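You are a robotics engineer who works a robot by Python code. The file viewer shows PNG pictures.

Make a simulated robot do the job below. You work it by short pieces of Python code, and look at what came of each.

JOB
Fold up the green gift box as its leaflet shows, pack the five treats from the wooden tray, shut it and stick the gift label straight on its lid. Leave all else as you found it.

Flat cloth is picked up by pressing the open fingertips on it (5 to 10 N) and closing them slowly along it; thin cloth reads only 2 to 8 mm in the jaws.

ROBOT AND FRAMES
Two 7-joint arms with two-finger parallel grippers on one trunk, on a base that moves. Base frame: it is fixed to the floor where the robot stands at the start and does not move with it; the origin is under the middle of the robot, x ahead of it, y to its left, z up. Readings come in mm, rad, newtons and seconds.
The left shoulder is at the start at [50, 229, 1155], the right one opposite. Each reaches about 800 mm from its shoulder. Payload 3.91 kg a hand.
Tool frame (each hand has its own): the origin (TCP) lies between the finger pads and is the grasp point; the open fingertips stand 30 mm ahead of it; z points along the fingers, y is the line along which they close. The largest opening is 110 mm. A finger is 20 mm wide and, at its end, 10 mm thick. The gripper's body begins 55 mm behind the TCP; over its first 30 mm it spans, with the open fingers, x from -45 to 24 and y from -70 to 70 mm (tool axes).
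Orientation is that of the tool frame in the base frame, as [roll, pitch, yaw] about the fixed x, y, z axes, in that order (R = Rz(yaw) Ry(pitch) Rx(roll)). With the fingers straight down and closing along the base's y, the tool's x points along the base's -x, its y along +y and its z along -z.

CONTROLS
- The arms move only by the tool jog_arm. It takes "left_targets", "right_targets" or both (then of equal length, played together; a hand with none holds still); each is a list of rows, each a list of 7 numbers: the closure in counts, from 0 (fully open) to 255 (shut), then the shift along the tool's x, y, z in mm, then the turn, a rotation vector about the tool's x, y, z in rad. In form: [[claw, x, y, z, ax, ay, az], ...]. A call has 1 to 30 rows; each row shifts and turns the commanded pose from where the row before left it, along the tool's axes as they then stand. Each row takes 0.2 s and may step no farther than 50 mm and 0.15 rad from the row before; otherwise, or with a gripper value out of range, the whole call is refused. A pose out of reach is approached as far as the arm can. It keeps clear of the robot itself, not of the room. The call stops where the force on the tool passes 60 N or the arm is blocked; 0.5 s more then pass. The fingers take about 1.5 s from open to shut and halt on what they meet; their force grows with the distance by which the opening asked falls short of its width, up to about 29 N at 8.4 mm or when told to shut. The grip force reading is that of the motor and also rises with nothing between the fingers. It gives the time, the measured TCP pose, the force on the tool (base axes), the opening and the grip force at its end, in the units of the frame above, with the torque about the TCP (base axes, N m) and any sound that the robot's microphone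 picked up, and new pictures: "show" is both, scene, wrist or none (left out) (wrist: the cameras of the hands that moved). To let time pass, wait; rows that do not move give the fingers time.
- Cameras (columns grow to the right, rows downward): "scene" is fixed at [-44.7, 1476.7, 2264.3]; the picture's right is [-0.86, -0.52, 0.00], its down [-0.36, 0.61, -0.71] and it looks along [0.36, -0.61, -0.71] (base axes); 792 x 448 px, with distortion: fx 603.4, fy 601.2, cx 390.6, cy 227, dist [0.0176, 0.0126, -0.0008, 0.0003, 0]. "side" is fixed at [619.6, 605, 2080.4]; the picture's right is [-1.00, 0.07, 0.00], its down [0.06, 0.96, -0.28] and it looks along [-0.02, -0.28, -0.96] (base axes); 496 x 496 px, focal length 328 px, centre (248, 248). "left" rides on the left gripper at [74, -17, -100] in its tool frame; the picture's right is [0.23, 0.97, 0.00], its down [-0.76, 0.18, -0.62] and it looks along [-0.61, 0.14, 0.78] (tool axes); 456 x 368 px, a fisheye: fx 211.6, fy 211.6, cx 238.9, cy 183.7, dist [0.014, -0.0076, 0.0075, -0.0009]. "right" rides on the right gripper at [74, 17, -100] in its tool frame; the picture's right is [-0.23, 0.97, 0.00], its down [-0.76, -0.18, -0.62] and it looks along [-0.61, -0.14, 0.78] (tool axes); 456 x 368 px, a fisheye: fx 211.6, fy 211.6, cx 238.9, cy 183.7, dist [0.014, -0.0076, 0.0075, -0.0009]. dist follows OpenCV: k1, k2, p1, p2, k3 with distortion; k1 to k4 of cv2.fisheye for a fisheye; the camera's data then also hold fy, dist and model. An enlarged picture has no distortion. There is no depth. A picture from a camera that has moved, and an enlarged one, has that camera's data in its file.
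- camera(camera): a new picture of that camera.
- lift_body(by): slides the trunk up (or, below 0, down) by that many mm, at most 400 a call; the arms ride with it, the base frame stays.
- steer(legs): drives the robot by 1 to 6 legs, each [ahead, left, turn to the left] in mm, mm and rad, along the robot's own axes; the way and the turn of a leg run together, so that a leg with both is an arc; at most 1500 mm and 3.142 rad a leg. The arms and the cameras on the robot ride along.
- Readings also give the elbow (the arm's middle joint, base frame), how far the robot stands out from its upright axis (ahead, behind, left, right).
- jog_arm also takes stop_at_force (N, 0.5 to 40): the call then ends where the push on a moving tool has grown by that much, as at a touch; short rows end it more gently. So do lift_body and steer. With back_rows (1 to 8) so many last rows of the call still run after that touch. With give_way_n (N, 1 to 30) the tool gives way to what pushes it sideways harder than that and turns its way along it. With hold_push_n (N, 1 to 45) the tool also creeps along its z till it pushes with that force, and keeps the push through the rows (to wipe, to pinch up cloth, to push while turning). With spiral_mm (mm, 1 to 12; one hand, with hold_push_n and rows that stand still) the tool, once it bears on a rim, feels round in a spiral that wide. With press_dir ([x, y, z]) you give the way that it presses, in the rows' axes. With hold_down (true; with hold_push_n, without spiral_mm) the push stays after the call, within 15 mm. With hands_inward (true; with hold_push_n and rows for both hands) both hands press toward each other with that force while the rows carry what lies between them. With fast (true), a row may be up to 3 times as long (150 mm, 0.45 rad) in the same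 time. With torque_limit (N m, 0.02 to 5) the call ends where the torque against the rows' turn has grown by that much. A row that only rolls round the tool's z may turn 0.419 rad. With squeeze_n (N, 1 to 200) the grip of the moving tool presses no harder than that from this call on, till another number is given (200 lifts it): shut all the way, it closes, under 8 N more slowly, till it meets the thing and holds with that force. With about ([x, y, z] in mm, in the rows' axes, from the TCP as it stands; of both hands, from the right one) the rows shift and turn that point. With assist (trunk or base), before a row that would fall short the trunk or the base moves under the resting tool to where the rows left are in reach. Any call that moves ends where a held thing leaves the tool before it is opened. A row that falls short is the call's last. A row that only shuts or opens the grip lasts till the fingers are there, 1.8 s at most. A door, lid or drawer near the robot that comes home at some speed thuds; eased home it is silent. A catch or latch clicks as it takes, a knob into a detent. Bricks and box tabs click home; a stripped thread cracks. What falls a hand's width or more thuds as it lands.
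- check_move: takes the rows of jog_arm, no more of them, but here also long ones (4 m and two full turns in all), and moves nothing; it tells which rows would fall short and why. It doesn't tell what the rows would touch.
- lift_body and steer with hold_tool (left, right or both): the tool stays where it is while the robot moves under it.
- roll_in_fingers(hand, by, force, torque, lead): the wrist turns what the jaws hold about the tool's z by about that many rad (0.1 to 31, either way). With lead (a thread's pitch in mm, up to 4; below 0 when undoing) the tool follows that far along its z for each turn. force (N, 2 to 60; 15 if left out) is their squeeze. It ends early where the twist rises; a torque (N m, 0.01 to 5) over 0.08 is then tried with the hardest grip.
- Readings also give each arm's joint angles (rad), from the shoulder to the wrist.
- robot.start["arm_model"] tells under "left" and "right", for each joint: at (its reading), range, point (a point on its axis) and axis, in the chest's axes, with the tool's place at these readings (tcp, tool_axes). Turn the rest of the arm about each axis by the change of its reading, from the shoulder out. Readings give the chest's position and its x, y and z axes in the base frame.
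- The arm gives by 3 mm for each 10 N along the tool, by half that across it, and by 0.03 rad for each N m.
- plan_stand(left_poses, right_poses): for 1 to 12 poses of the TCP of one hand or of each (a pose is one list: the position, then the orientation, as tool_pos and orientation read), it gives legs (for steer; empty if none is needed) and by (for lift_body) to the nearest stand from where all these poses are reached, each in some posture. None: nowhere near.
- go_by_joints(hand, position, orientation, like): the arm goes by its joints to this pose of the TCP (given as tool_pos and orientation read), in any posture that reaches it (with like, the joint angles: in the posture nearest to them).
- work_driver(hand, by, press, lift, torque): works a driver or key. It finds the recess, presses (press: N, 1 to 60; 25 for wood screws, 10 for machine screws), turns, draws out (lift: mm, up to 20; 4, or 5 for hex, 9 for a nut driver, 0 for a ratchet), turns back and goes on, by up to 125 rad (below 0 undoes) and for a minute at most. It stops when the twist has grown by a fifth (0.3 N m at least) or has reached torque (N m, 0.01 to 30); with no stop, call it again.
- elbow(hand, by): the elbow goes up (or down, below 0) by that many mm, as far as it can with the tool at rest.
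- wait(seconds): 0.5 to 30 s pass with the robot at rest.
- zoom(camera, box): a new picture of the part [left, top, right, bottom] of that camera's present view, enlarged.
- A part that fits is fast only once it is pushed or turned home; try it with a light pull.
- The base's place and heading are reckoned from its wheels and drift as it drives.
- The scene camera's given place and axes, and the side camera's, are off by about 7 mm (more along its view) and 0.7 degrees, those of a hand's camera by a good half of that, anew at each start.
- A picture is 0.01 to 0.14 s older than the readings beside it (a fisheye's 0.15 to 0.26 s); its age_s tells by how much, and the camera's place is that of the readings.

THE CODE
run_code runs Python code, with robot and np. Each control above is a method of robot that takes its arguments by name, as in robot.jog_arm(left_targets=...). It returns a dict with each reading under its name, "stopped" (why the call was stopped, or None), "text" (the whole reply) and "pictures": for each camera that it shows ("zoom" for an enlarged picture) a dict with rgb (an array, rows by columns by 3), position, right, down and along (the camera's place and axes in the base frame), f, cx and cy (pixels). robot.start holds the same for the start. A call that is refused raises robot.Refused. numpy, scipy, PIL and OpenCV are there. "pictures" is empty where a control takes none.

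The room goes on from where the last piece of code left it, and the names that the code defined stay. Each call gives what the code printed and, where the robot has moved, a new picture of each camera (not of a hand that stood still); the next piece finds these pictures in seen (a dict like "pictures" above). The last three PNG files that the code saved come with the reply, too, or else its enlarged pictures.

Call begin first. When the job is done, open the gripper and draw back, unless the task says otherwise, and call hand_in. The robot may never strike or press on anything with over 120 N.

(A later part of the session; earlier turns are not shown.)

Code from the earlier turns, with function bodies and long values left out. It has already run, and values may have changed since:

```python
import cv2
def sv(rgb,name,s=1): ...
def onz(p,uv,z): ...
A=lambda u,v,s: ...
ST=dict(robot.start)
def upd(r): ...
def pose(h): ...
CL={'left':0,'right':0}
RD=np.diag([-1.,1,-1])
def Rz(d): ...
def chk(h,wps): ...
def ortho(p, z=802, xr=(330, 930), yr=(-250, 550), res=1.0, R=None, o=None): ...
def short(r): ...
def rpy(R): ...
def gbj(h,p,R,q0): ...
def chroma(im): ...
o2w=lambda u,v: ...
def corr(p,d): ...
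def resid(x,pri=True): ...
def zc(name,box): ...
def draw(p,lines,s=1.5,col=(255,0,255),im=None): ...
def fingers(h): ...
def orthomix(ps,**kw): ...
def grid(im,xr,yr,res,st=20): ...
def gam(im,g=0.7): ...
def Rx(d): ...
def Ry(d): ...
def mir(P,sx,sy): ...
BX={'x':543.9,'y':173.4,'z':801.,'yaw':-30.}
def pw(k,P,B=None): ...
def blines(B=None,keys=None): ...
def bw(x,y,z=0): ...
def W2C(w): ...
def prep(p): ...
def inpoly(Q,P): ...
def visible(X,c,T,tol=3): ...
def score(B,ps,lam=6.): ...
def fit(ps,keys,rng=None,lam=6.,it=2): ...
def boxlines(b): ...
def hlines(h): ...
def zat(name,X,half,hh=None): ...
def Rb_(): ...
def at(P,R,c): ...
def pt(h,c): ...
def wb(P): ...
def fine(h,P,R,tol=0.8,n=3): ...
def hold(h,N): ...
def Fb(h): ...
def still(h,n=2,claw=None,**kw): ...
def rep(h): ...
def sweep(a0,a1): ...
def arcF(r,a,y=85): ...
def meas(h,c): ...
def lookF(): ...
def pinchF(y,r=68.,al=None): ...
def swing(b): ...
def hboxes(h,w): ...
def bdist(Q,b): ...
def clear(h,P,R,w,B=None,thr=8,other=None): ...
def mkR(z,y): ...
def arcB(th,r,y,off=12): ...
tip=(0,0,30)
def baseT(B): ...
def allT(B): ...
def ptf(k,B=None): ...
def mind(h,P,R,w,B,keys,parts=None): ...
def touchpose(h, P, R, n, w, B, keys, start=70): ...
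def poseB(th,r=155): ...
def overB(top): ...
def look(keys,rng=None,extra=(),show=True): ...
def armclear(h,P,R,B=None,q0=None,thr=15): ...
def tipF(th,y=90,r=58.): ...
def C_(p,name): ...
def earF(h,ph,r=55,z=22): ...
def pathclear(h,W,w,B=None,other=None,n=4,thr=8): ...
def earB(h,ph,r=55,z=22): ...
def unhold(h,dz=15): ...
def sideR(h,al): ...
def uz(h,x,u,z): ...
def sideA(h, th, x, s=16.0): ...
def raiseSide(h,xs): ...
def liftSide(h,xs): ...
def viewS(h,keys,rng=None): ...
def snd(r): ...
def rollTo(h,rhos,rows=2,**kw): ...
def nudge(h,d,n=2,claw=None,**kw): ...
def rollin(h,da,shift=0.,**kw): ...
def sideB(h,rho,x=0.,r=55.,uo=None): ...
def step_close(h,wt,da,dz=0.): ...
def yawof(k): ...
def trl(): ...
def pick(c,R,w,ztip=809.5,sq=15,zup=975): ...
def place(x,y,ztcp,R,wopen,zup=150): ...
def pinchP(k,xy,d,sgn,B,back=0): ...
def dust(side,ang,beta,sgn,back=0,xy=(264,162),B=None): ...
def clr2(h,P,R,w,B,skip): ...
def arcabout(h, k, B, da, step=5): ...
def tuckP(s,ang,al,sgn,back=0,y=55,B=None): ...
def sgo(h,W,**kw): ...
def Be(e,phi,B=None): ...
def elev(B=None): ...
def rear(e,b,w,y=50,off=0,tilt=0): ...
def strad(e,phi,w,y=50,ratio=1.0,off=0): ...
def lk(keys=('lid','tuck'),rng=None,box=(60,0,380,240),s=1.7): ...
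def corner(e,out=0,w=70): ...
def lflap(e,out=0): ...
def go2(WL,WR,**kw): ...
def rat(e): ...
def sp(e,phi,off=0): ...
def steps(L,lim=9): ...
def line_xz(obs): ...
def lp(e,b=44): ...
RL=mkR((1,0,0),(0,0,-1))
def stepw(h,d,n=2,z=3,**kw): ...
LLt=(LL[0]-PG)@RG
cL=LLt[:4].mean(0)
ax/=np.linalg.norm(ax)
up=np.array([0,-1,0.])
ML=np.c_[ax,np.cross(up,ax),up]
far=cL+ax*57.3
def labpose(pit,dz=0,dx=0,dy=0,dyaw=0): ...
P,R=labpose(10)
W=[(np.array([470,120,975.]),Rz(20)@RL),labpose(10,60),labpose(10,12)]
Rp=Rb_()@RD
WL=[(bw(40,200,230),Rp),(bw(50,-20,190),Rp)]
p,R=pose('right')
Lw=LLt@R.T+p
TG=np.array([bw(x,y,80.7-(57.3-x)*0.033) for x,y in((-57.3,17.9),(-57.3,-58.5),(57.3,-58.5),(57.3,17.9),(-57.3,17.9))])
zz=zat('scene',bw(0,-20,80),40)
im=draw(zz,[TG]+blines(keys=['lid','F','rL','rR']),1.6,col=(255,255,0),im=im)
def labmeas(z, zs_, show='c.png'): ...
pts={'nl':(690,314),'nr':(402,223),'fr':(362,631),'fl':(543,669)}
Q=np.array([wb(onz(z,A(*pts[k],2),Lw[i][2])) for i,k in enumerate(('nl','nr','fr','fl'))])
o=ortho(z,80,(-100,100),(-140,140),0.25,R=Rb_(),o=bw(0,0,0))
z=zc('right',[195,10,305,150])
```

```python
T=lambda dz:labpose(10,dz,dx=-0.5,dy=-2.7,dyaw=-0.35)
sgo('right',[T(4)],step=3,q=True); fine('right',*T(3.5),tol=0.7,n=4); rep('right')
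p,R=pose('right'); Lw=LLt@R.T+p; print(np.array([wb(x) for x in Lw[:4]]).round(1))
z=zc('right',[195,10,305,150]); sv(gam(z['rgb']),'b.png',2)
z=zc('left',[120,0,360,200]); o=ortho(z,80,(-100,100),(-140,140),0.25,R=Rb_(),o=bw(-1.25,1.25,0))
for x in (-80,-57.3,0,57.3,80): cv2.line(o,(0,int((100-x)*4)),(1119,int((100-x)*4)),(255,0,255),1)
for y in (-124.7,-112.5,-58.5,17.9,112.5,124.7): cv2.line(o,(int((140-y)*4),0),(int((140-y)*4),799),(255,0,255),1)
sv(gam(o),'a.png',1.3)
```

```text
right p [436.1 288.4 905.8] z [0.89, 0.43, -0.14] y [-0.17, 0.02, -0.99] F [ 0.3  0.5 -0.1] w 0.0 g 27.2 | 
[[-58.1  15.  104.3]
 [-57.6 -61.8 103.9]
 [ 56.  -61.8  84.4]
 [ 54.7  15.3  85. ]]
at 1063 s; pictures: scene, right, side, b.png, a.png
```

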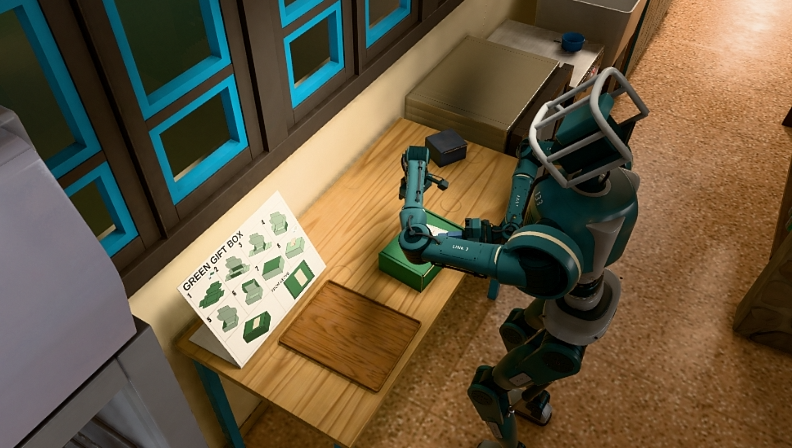

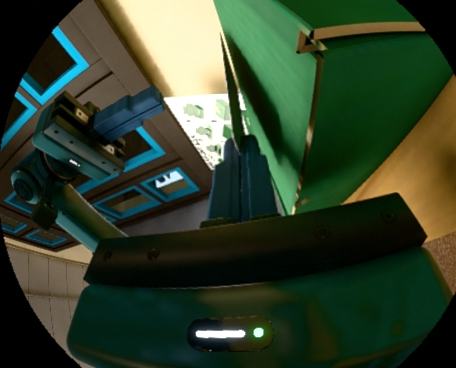

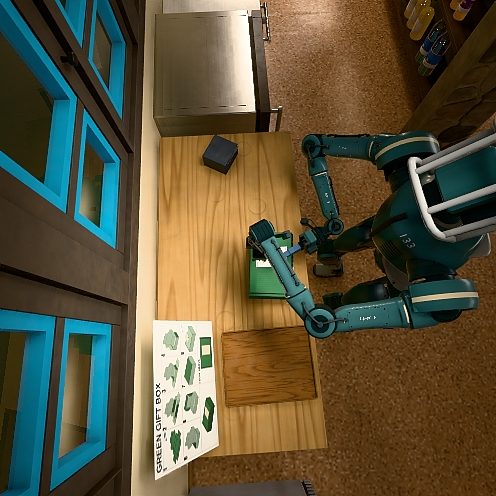

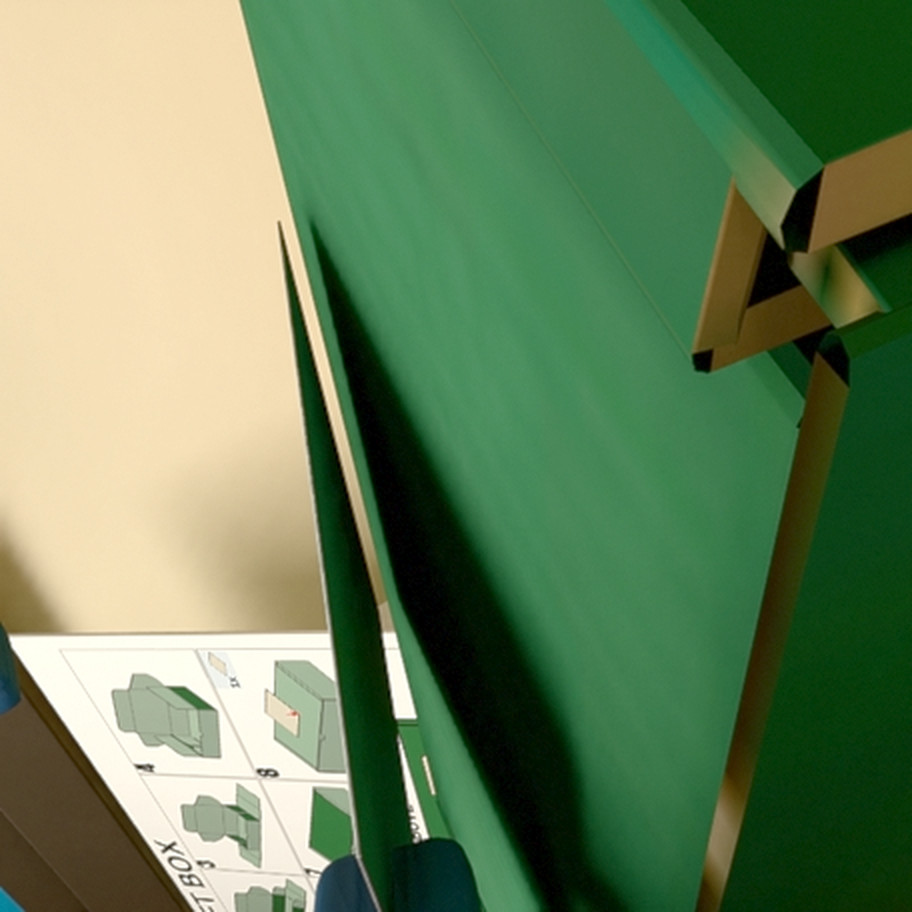

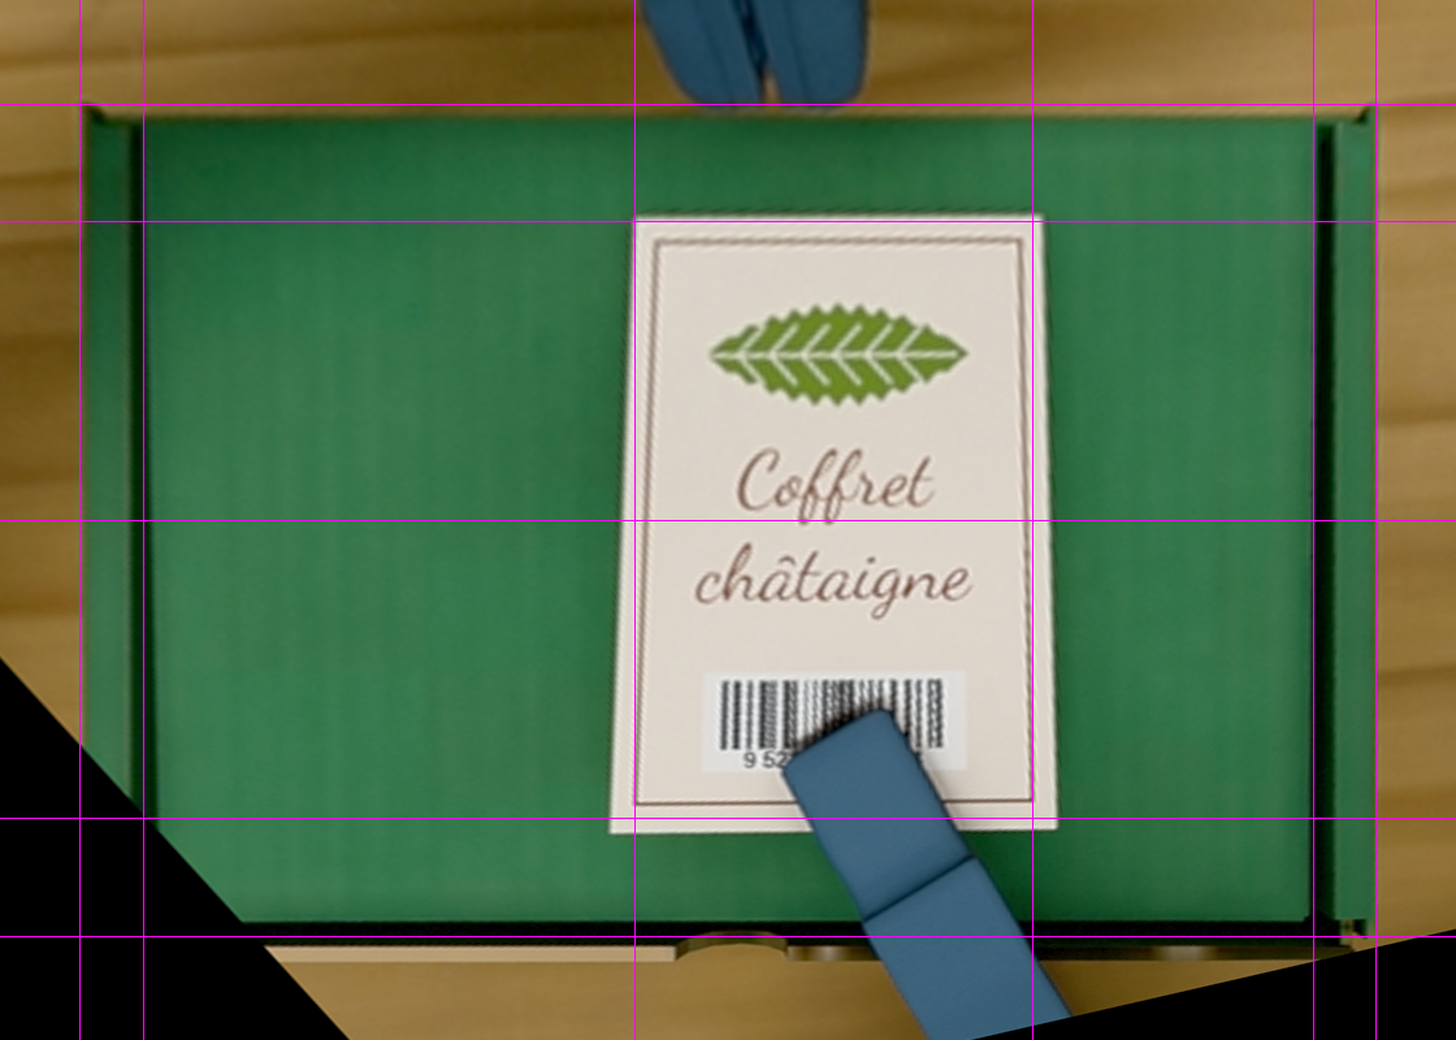

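```python
stepw('right',(0.3,0.3,-2.3)); stepw('right',(0,0,-2.0))
p,R=pose('right'); Lw=LLt@R.T+p; print(np.array([wb(x) for x in Lw[:4]]).round(1))
sgo('left',[(bw(50,-19,125),Rp)],step=15,q=True); fine('left',bw(50,-19,123),Rp); rep('left')
z=zc('right',[195,10,305,150]); sv(gam(z['rgb']),'b.png',2)
z=zc('left',[130,0,350,190]); sv(gam(z['rgb']),'a.png',2)
```

```text
[437.9 288.9 902.3] F [-0.45, -0.27, 0.13] g 27.5 [] None
[435.8 289.7 901.6] F [0.44, 0.48, 0.83] g 27.4 [] None
[[-58.6  16.3 100.2]
 [-57.9 -60.6  99.8]
 [ 55.7 -60.4  80.8]
 [ 54.3  16.8  81.3]]
left p [556.  296.8 922.5] z [-0.0, -0.0, -1.0] y [0.09, 1.0, -0.0] F [-0.5 -0.6  0.3] w 0.2 g 0.0 |
at 1069 s; pictures: scene, right, left, side, b.png, a.png
```

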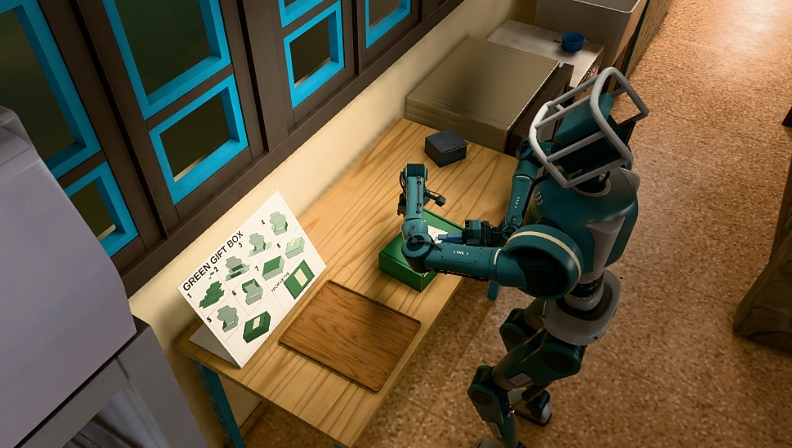

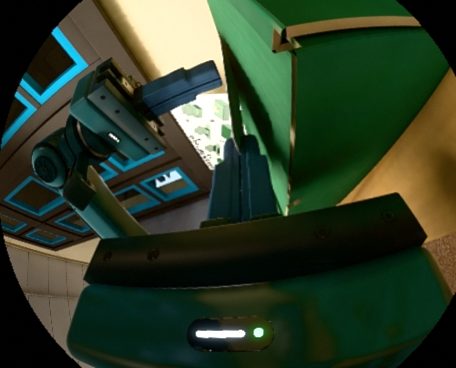

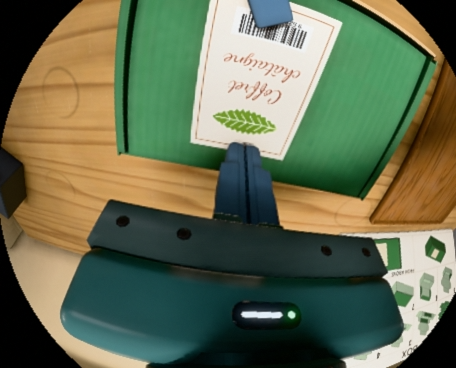

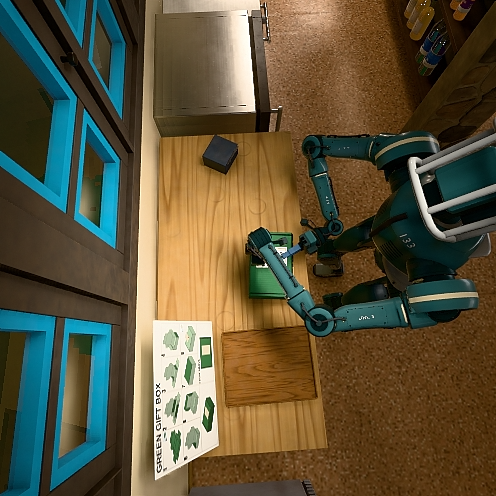

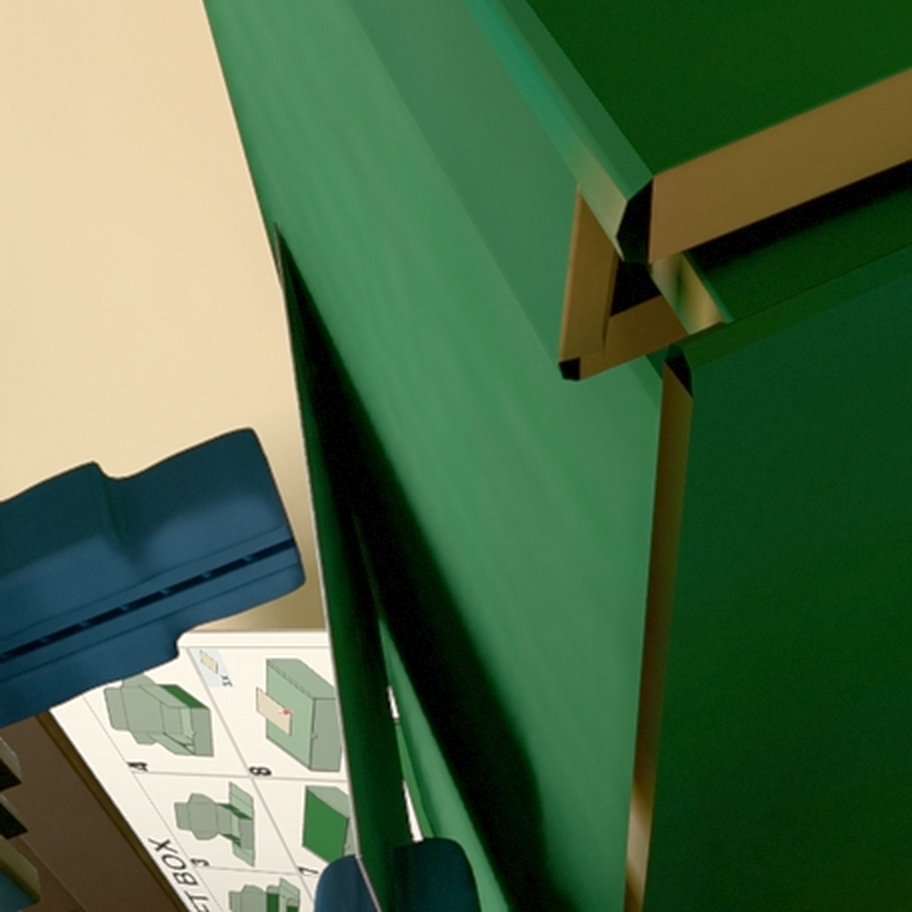

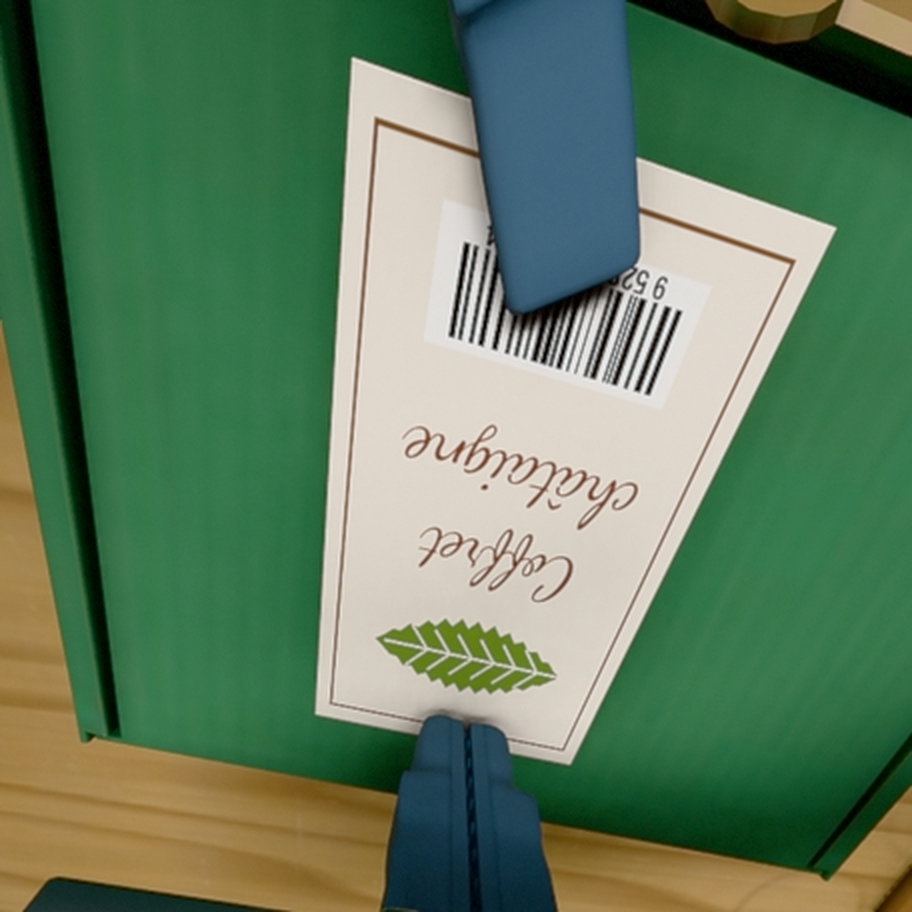

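```python
p,R=pose('left'); sgo('left',[(bw(51,-19,117.5),Rp)],step=3,q=True)
for i in range(5):
    stepw('left',(0,0,-1.5)); print('  R',ST['right_contact_force'],wb(pt('left',tip)).round(1))
    if ST['left_mean force'][2]>3.0: break
z=zc('left',[130,0,350,190]); sv(gam(z['rgb']),'a.png',2)
z=zc('right',[195,10,305,150]); sv(gam(z['rgb']),'b.png',2)
```

```text
[556.5 295.6 918.2] F [0.25, -0.12, 0.01] g 0.1 [] None
  R [0.5, -0.6, 0.8] [ 51.4 -19.7  88.2]
[557.6 296.3 916.5] F [0.22, -0.05, 0.25] g 0.1 [] None
  R [0.5, 1.6, 0.9] [ 52.5 -18.9  86.5]
[556.5 296.1 914.2] F [-0.15, 0.2, 0.22] g 0.1 [] None
  R [0.8, -0.7, 0.7] [ 51.4 -19.2  84.2]
[557.6 295.6 913.8] F [-0.12, -0.12, -0.06] g 0.1 [] None
  R [0.4, 0.2, 0.7] [ 52.5 -19.6  83.8]
[557.1 297.3 912.8] F [0.55, 0.09, 0.79] g 0.1 [] None
  R [-0.3, 0.3, -0.4] [ 51.9 -18.   82.8]
at 1076 s; pictures: scene, left, side, a.png, b.png
```

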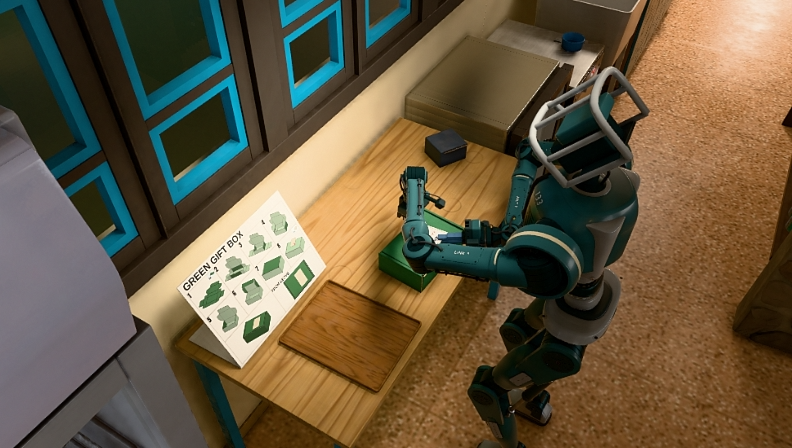

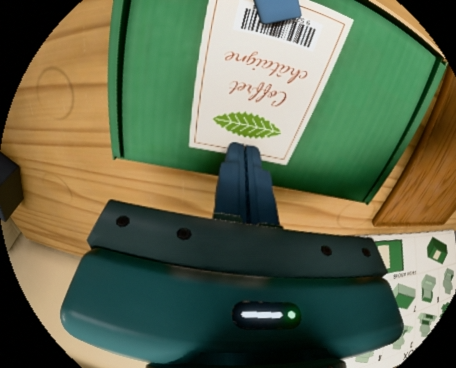

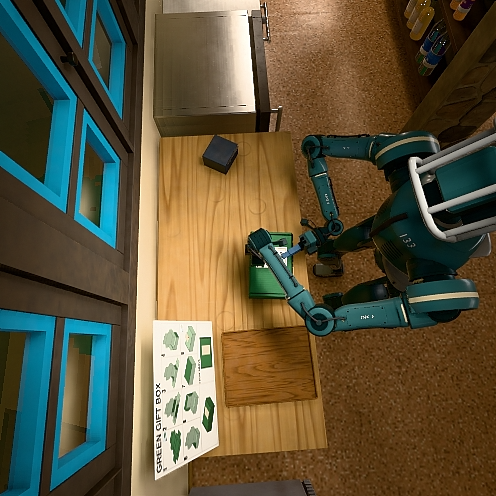

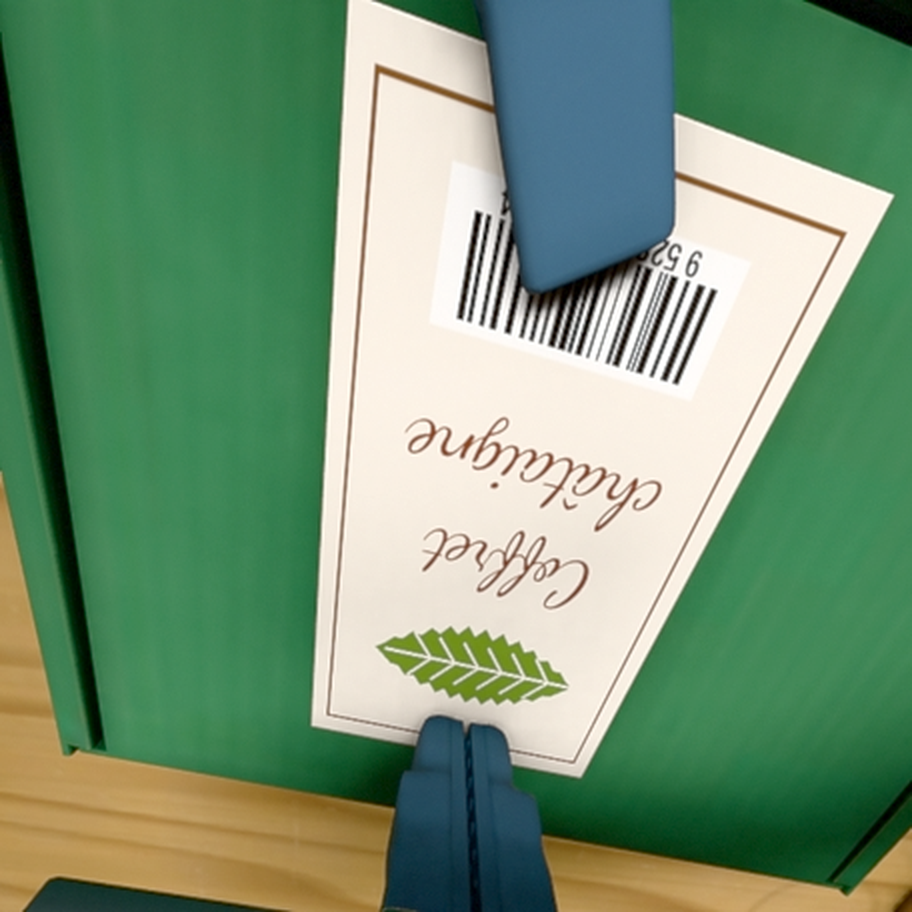

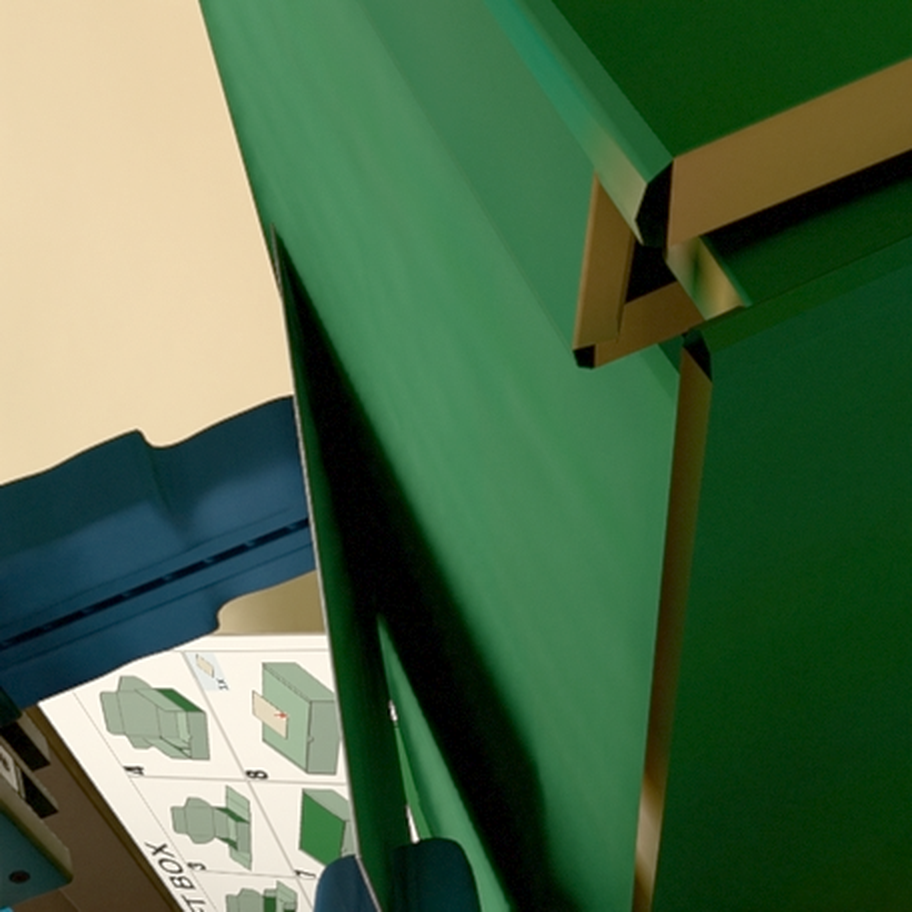

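```python
for i in range(3):
    stepw('left',(0,0,-1.3)); print('  R',ST['right_contact_force'],wb(pt('left',tip)).round(1))
    if ST['left_mean force'][2]>3.2: break
still('right',5,claw=W2C(7)); rep('right'); print('L',ST['left_contact_force'])
z=zc('left',[130,0,350,190]); sv(gam(z['rgb']),'a.png',2)
z=zc('right',[185,10,325,190]); sv(gam(z['rgb']),'b.png',2)
```

```text
[557.  297.2 912.7] F [-0.18, 0.62, 4.12] g 0.0 [] None
  R [1.1, -0.1, 0.7] [ 51.8 -18.1  82.7]
right p [435.2 290.  900.3] z [0.89, 0.42, -0.15] y [-0.17, 0.02, -0.99] F [ 0.2  0.8 -0.4] w 6.1 g 0.2 | 
L [-0.4, -0.1, 5.2]
at 1078 s; pictures: scene, right, side, a.png, b.png
```

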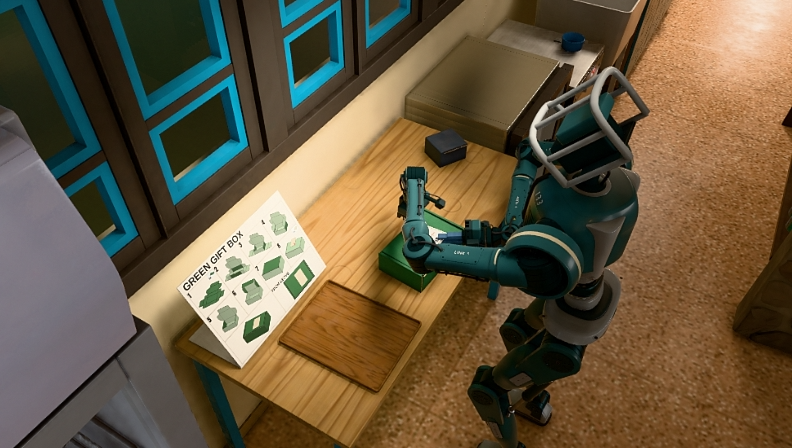

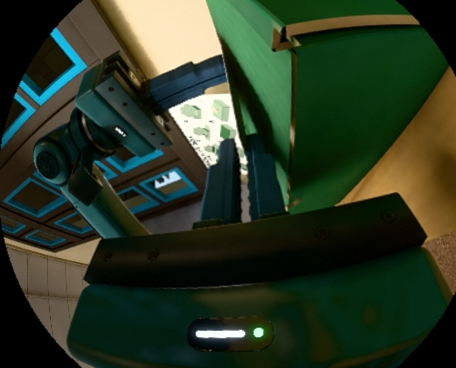

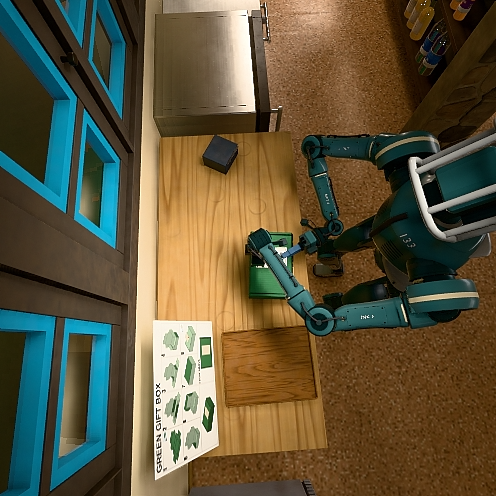

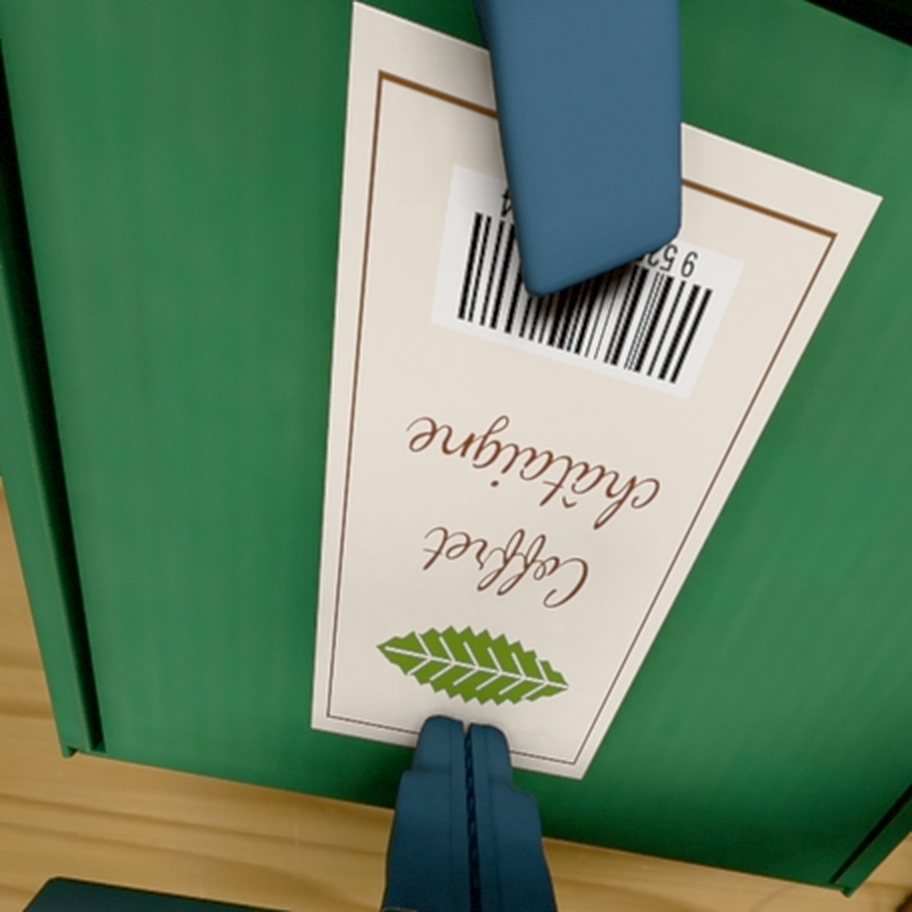

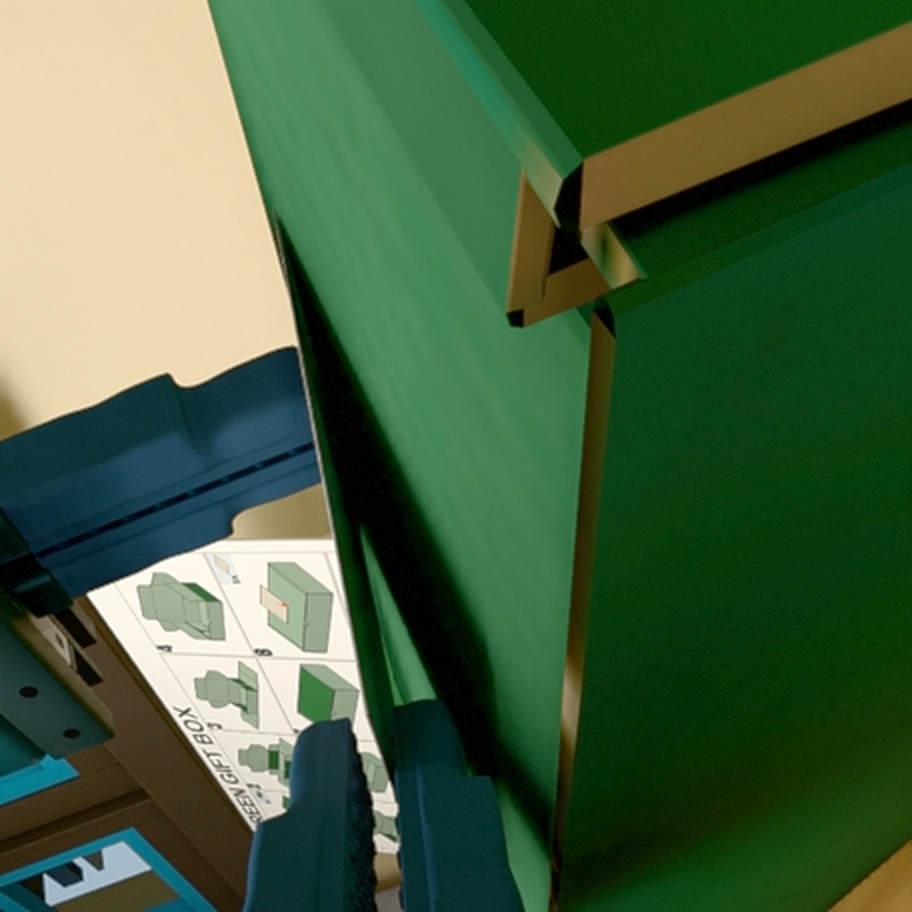

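```python
d=Rb_()@np.array([-np.cos(np.radians(9)),0,np.sin(np.radians(9))])
stepw('right',d*12,n=6); print('L',ST['left_contact_force'])
stepw('right',d*16,n=8); print('L',ST['left_contact_force'])
z=zc('left',[130,0,350,190]); sv(gam(z['rgb']),'a.png',2)
z=zc('right',[185,10,325,190]); sv(gam(z['rgb']),'b.png',2)
```

```text
[423.3 291.4 903.7] F [-0.58, 0.2, -0.83] g 0.3 [] None
L [0.5, 0.4, 4.6]
[409.2 293.5 907. ] F [-0.24, -0.16, 0.15] g 0.0 [] None
L [-1.0, 0.3, 1.7]
at 1082 s; pictures: scene, right, side, a.png, b.png
```

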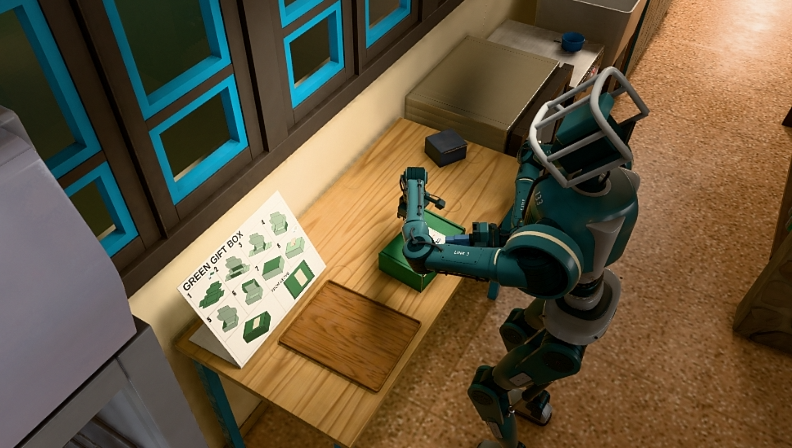

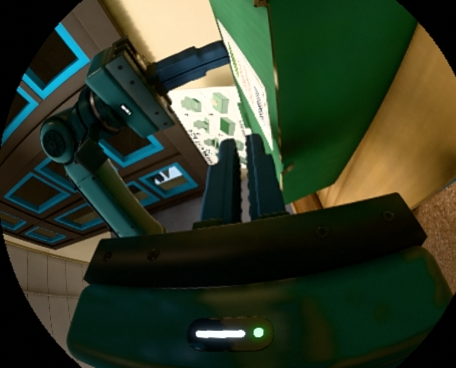

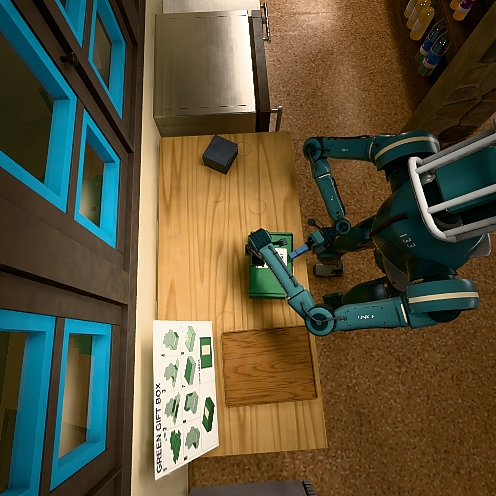

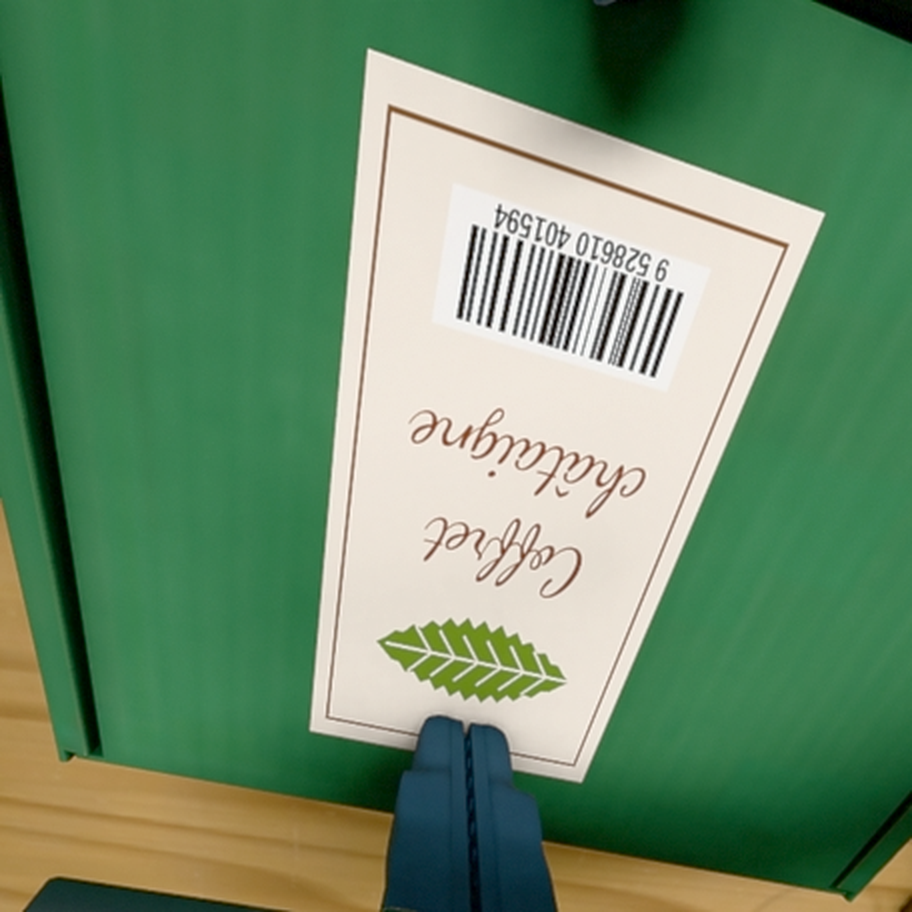

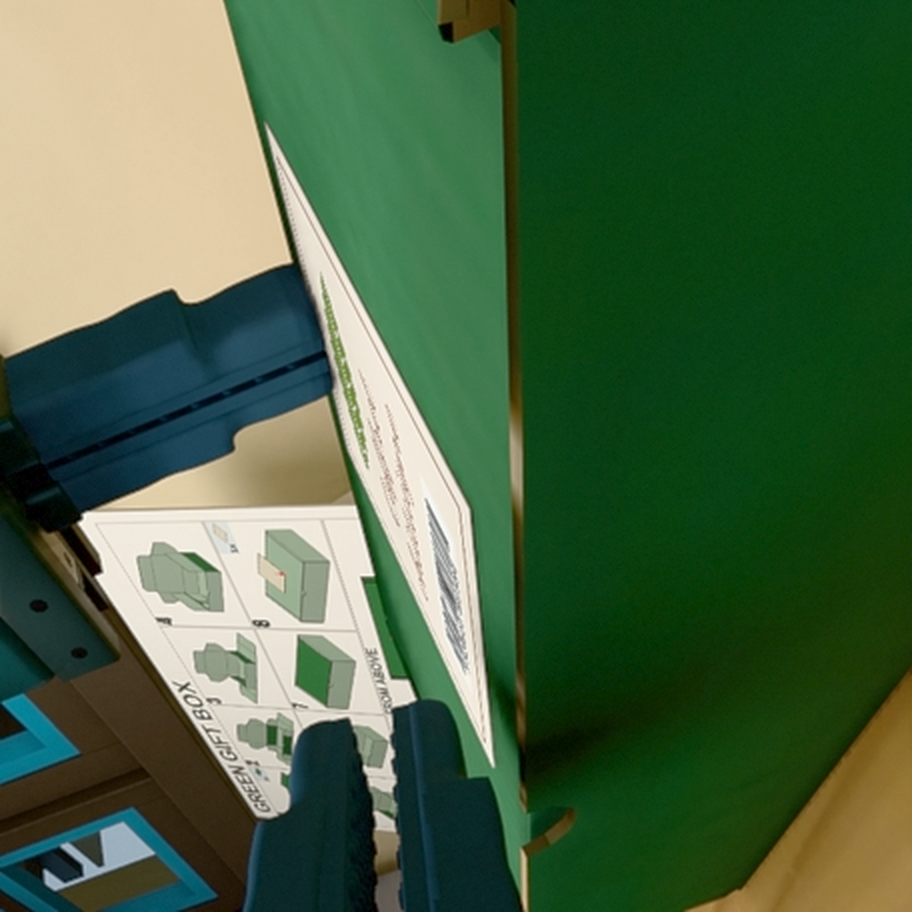

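```python
p,R=pose('right'); sgo('right',[(p+[-5,-10,30],R),(np.array([440,120,975.]),R),(np.array([440,-60,1000.]),Rz(60)@RD)])
def press(N=10,h='left'):
    for i in range(8):
        p,R=pose(h); r=upd(robot.jog_arm(**{h+'_targets':[[CL[h],0,0,0,0,0,0]]*3})) if i==0 else r
        f=ST[h+'_mean force'][2]
        if f>N-1.5: break
        dz=min(3.0,max(0.8,(N-f)/2.8))
        r=upd(robot.jog_arm(**{h+'_targets':[[CL[h]]+[float(x) for x in R.T@np.array([0,0,-dz/2])]+[0,0,0]]*2+[[CL[h],0,0,0,0,0,0]]*4}))
    print('pressed',wb(pt(h,tip)).round(1),ST[h+'_mean force'],snd(r))
def lift(dz=10,h='left'):
    p,R=pose(h); upd(robot.jog_arm(**{h+'_targets':[[CL[h]]+[float(x) for x in R.T@np.array([0,0,dz/3])]+[0,0,0]]*3}))
def dab(x,y,N=10):
    zl=81.2-(57.3-x)*0.033
    sgo('left',[(bw(x,y,zl+30+7),Rp)],step=15,q=True); sgo('left',[(bw(x,y,zl+30+0.5),Rp)],step=3,q=True); press(N); lift(12)
press(10); lift(12); dab(0,-20,12)
sgo('left',[(bw(50,-20,190),Rp)]); still('left',2)
def rect():
    z=zc('left',[120,0,360,200]); o=ortho(z,79.5,(-100,100),(-140,140),0.25,R=Rb_(),o=bw(-1.25,1.25,0))
    for x in (-80,-57.3,0,57.3,80): cv2.line(o,(0,int((100-x)*4)),(1119,int((100-x)*4)),(255,0,255),1)
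    for y in (-124.7,-112.5,-58.5,17.9,112.5,124.7): cv2.line(o,(int((140-y)*4),0),(int((140-y)*4),799),(255,0,255),1)
    sv(gam(o),'a.png',1.3)
rect()
```

```text
right p [439.7 -60.6 998. ] z [0.0, 0.0, -1.0] y [-0.87, 0.5, -0.0] F [ 0.7 -0.2 -0.1] w 6.0 g 0.1 | 
pressed [ 52.6 -18.1  80.5] [-0.85, 1.59, 10.14] []
pressed [ -0.  -18.3  79.9] [-0.66, -0.46, 11.68] []
left p [554.3 294.  990.2] z [-0.0, -0.0, -1.0] y [0.09, 1.0, -0.0] F [-0.6 -0.5 -0.3] w 0.4 g 0.0 |
at 1103 s; pictures: scene, right, left, side, a.png
```

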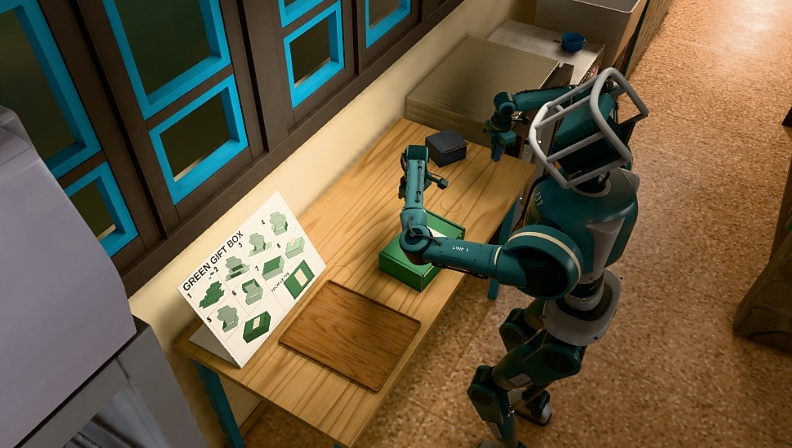

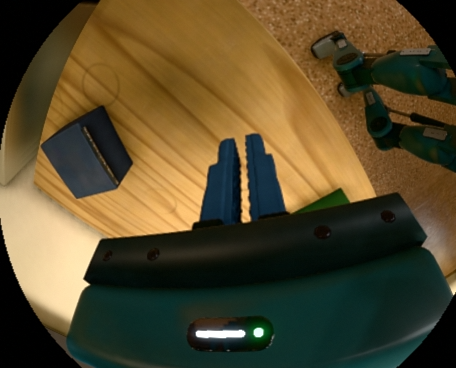

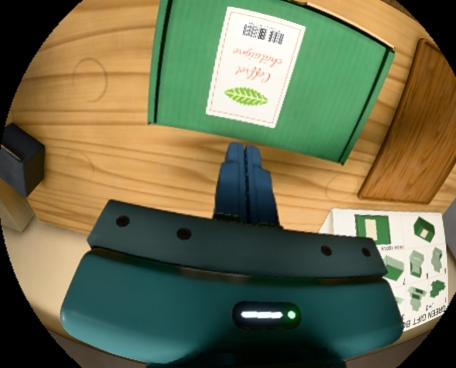

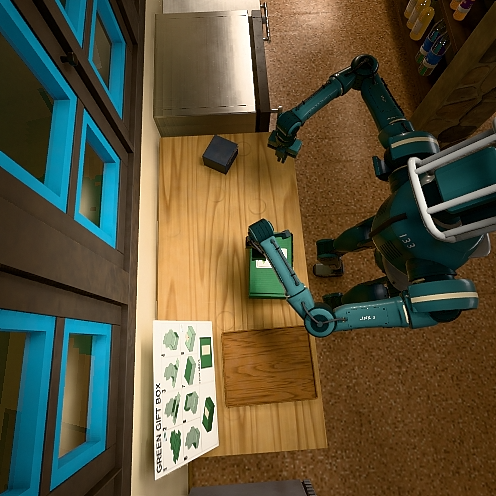

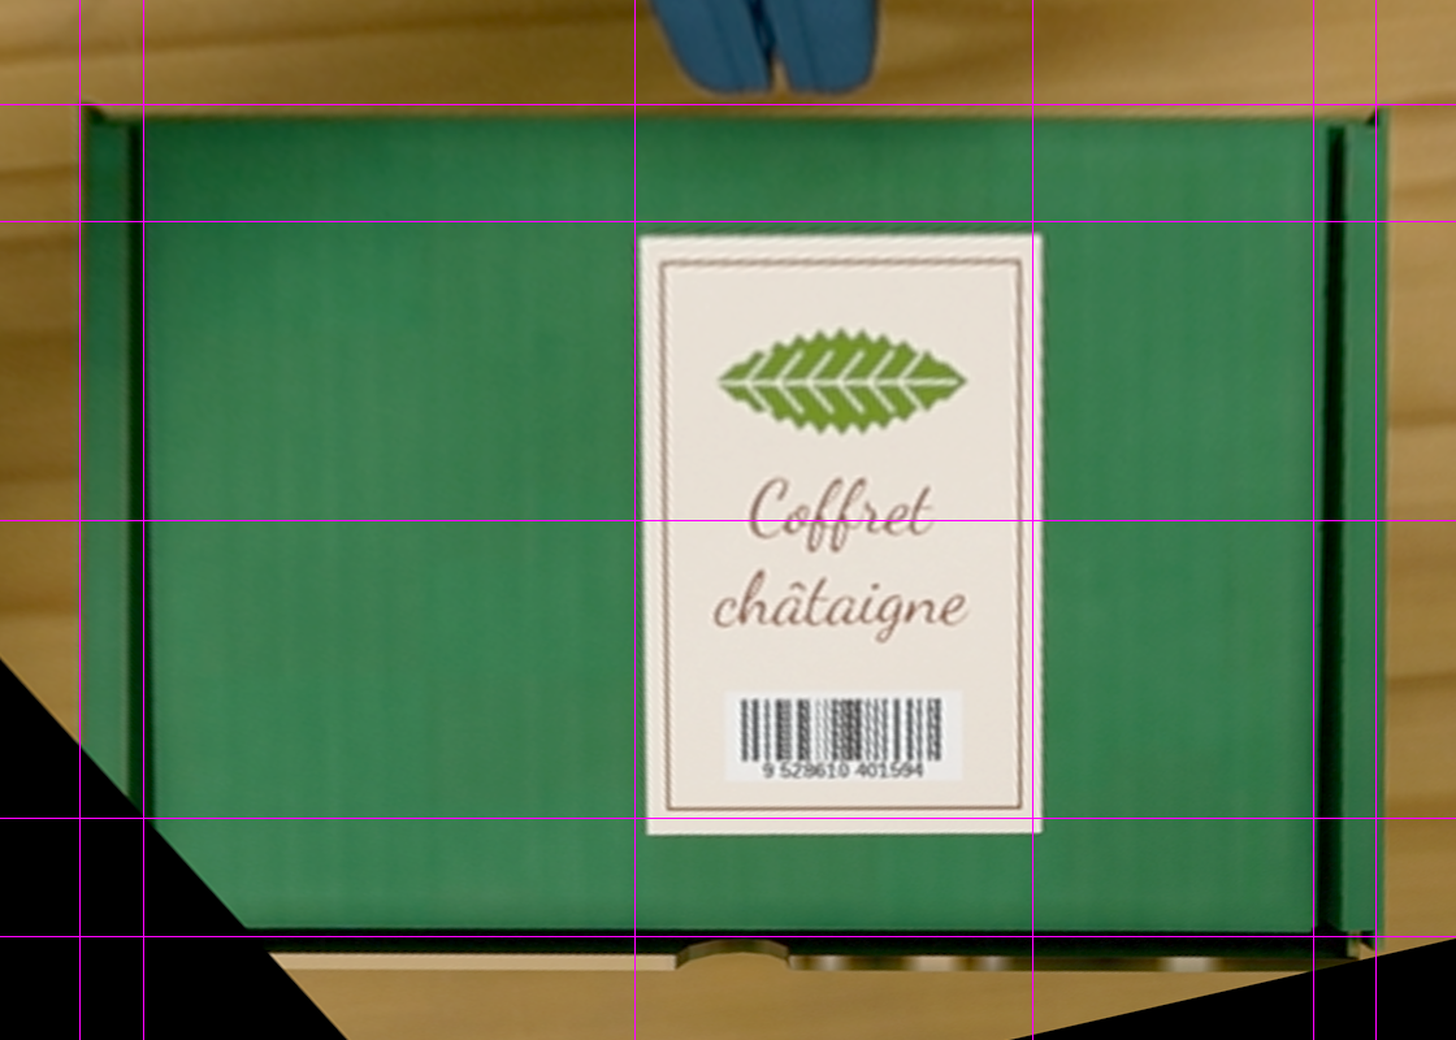

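```python
sgo('left',[(bw(44,-20,125),Rp)],q=True)
for i,x in enumerate((44,21,-2,-25,-48)):
    for y in ((-47,-20,7) if i%2==0 else (7,-20,-47)):
        dab(x,y,10)
sgo('left',[(bw(50,-20,190),Rp)]); still('left',2); rect()
```

```text
pressed [ 42.4 -46.1  79.6] [-3.05, 1.25, 9.7] []
pressed [ 45.8 -19.2  80.6] [-2.06, 1.79, 9.05] []
pressed [43.6  6.  80.6] [-0.19, 2.34, 11.94] []
pressed [21.7  7.4 79.7] [0.37, 3.02, 9.82] []
pressed [ 22.4 -20.4  79.6] [-2.08, 1.88, 9.59] []
pressed [ 21.7 -47.5  78.6] [2.12, 1.22, 9.59] []
pressed [  0.8 -47.1  79.2] [-1.08, 2.12, 10.17] []
pressed [ -1.9 -21.3  79.7] [-1.29, 2.61, 10.5] []
pressed [-0.7  6.9 79.2] [-0.57, 0.62, 11.3] []
pressed [-25.3   6.7  78. ] [-1.44, 1.8, 10.09] []
pressed [-25.2 -20.8  79.1] [-1.4, 1.87, 10.38] []
pressed [-23.1 -47.5  77.6] [-1.41, 1.82, 9.75] []
pressed [-49.  -47.8  78.5] [-2.57, 3.61, 11.05] []
pressed [-48.3 -17.8  77.4] [-1.51, 1.04, 8.58] []
pressed [-49.2   7.1  78.2] [-1.38, 1.27, 8.52] []
left p [557.6 295.3 991.1] z [-0.01, 0.0, -1.0] y [0.1, 1.0, 0.0] F [-0.4 -0.6  0.9] w 0.2 g 0.0 |
at 1207 s; pictures: scene, side, a.png
```

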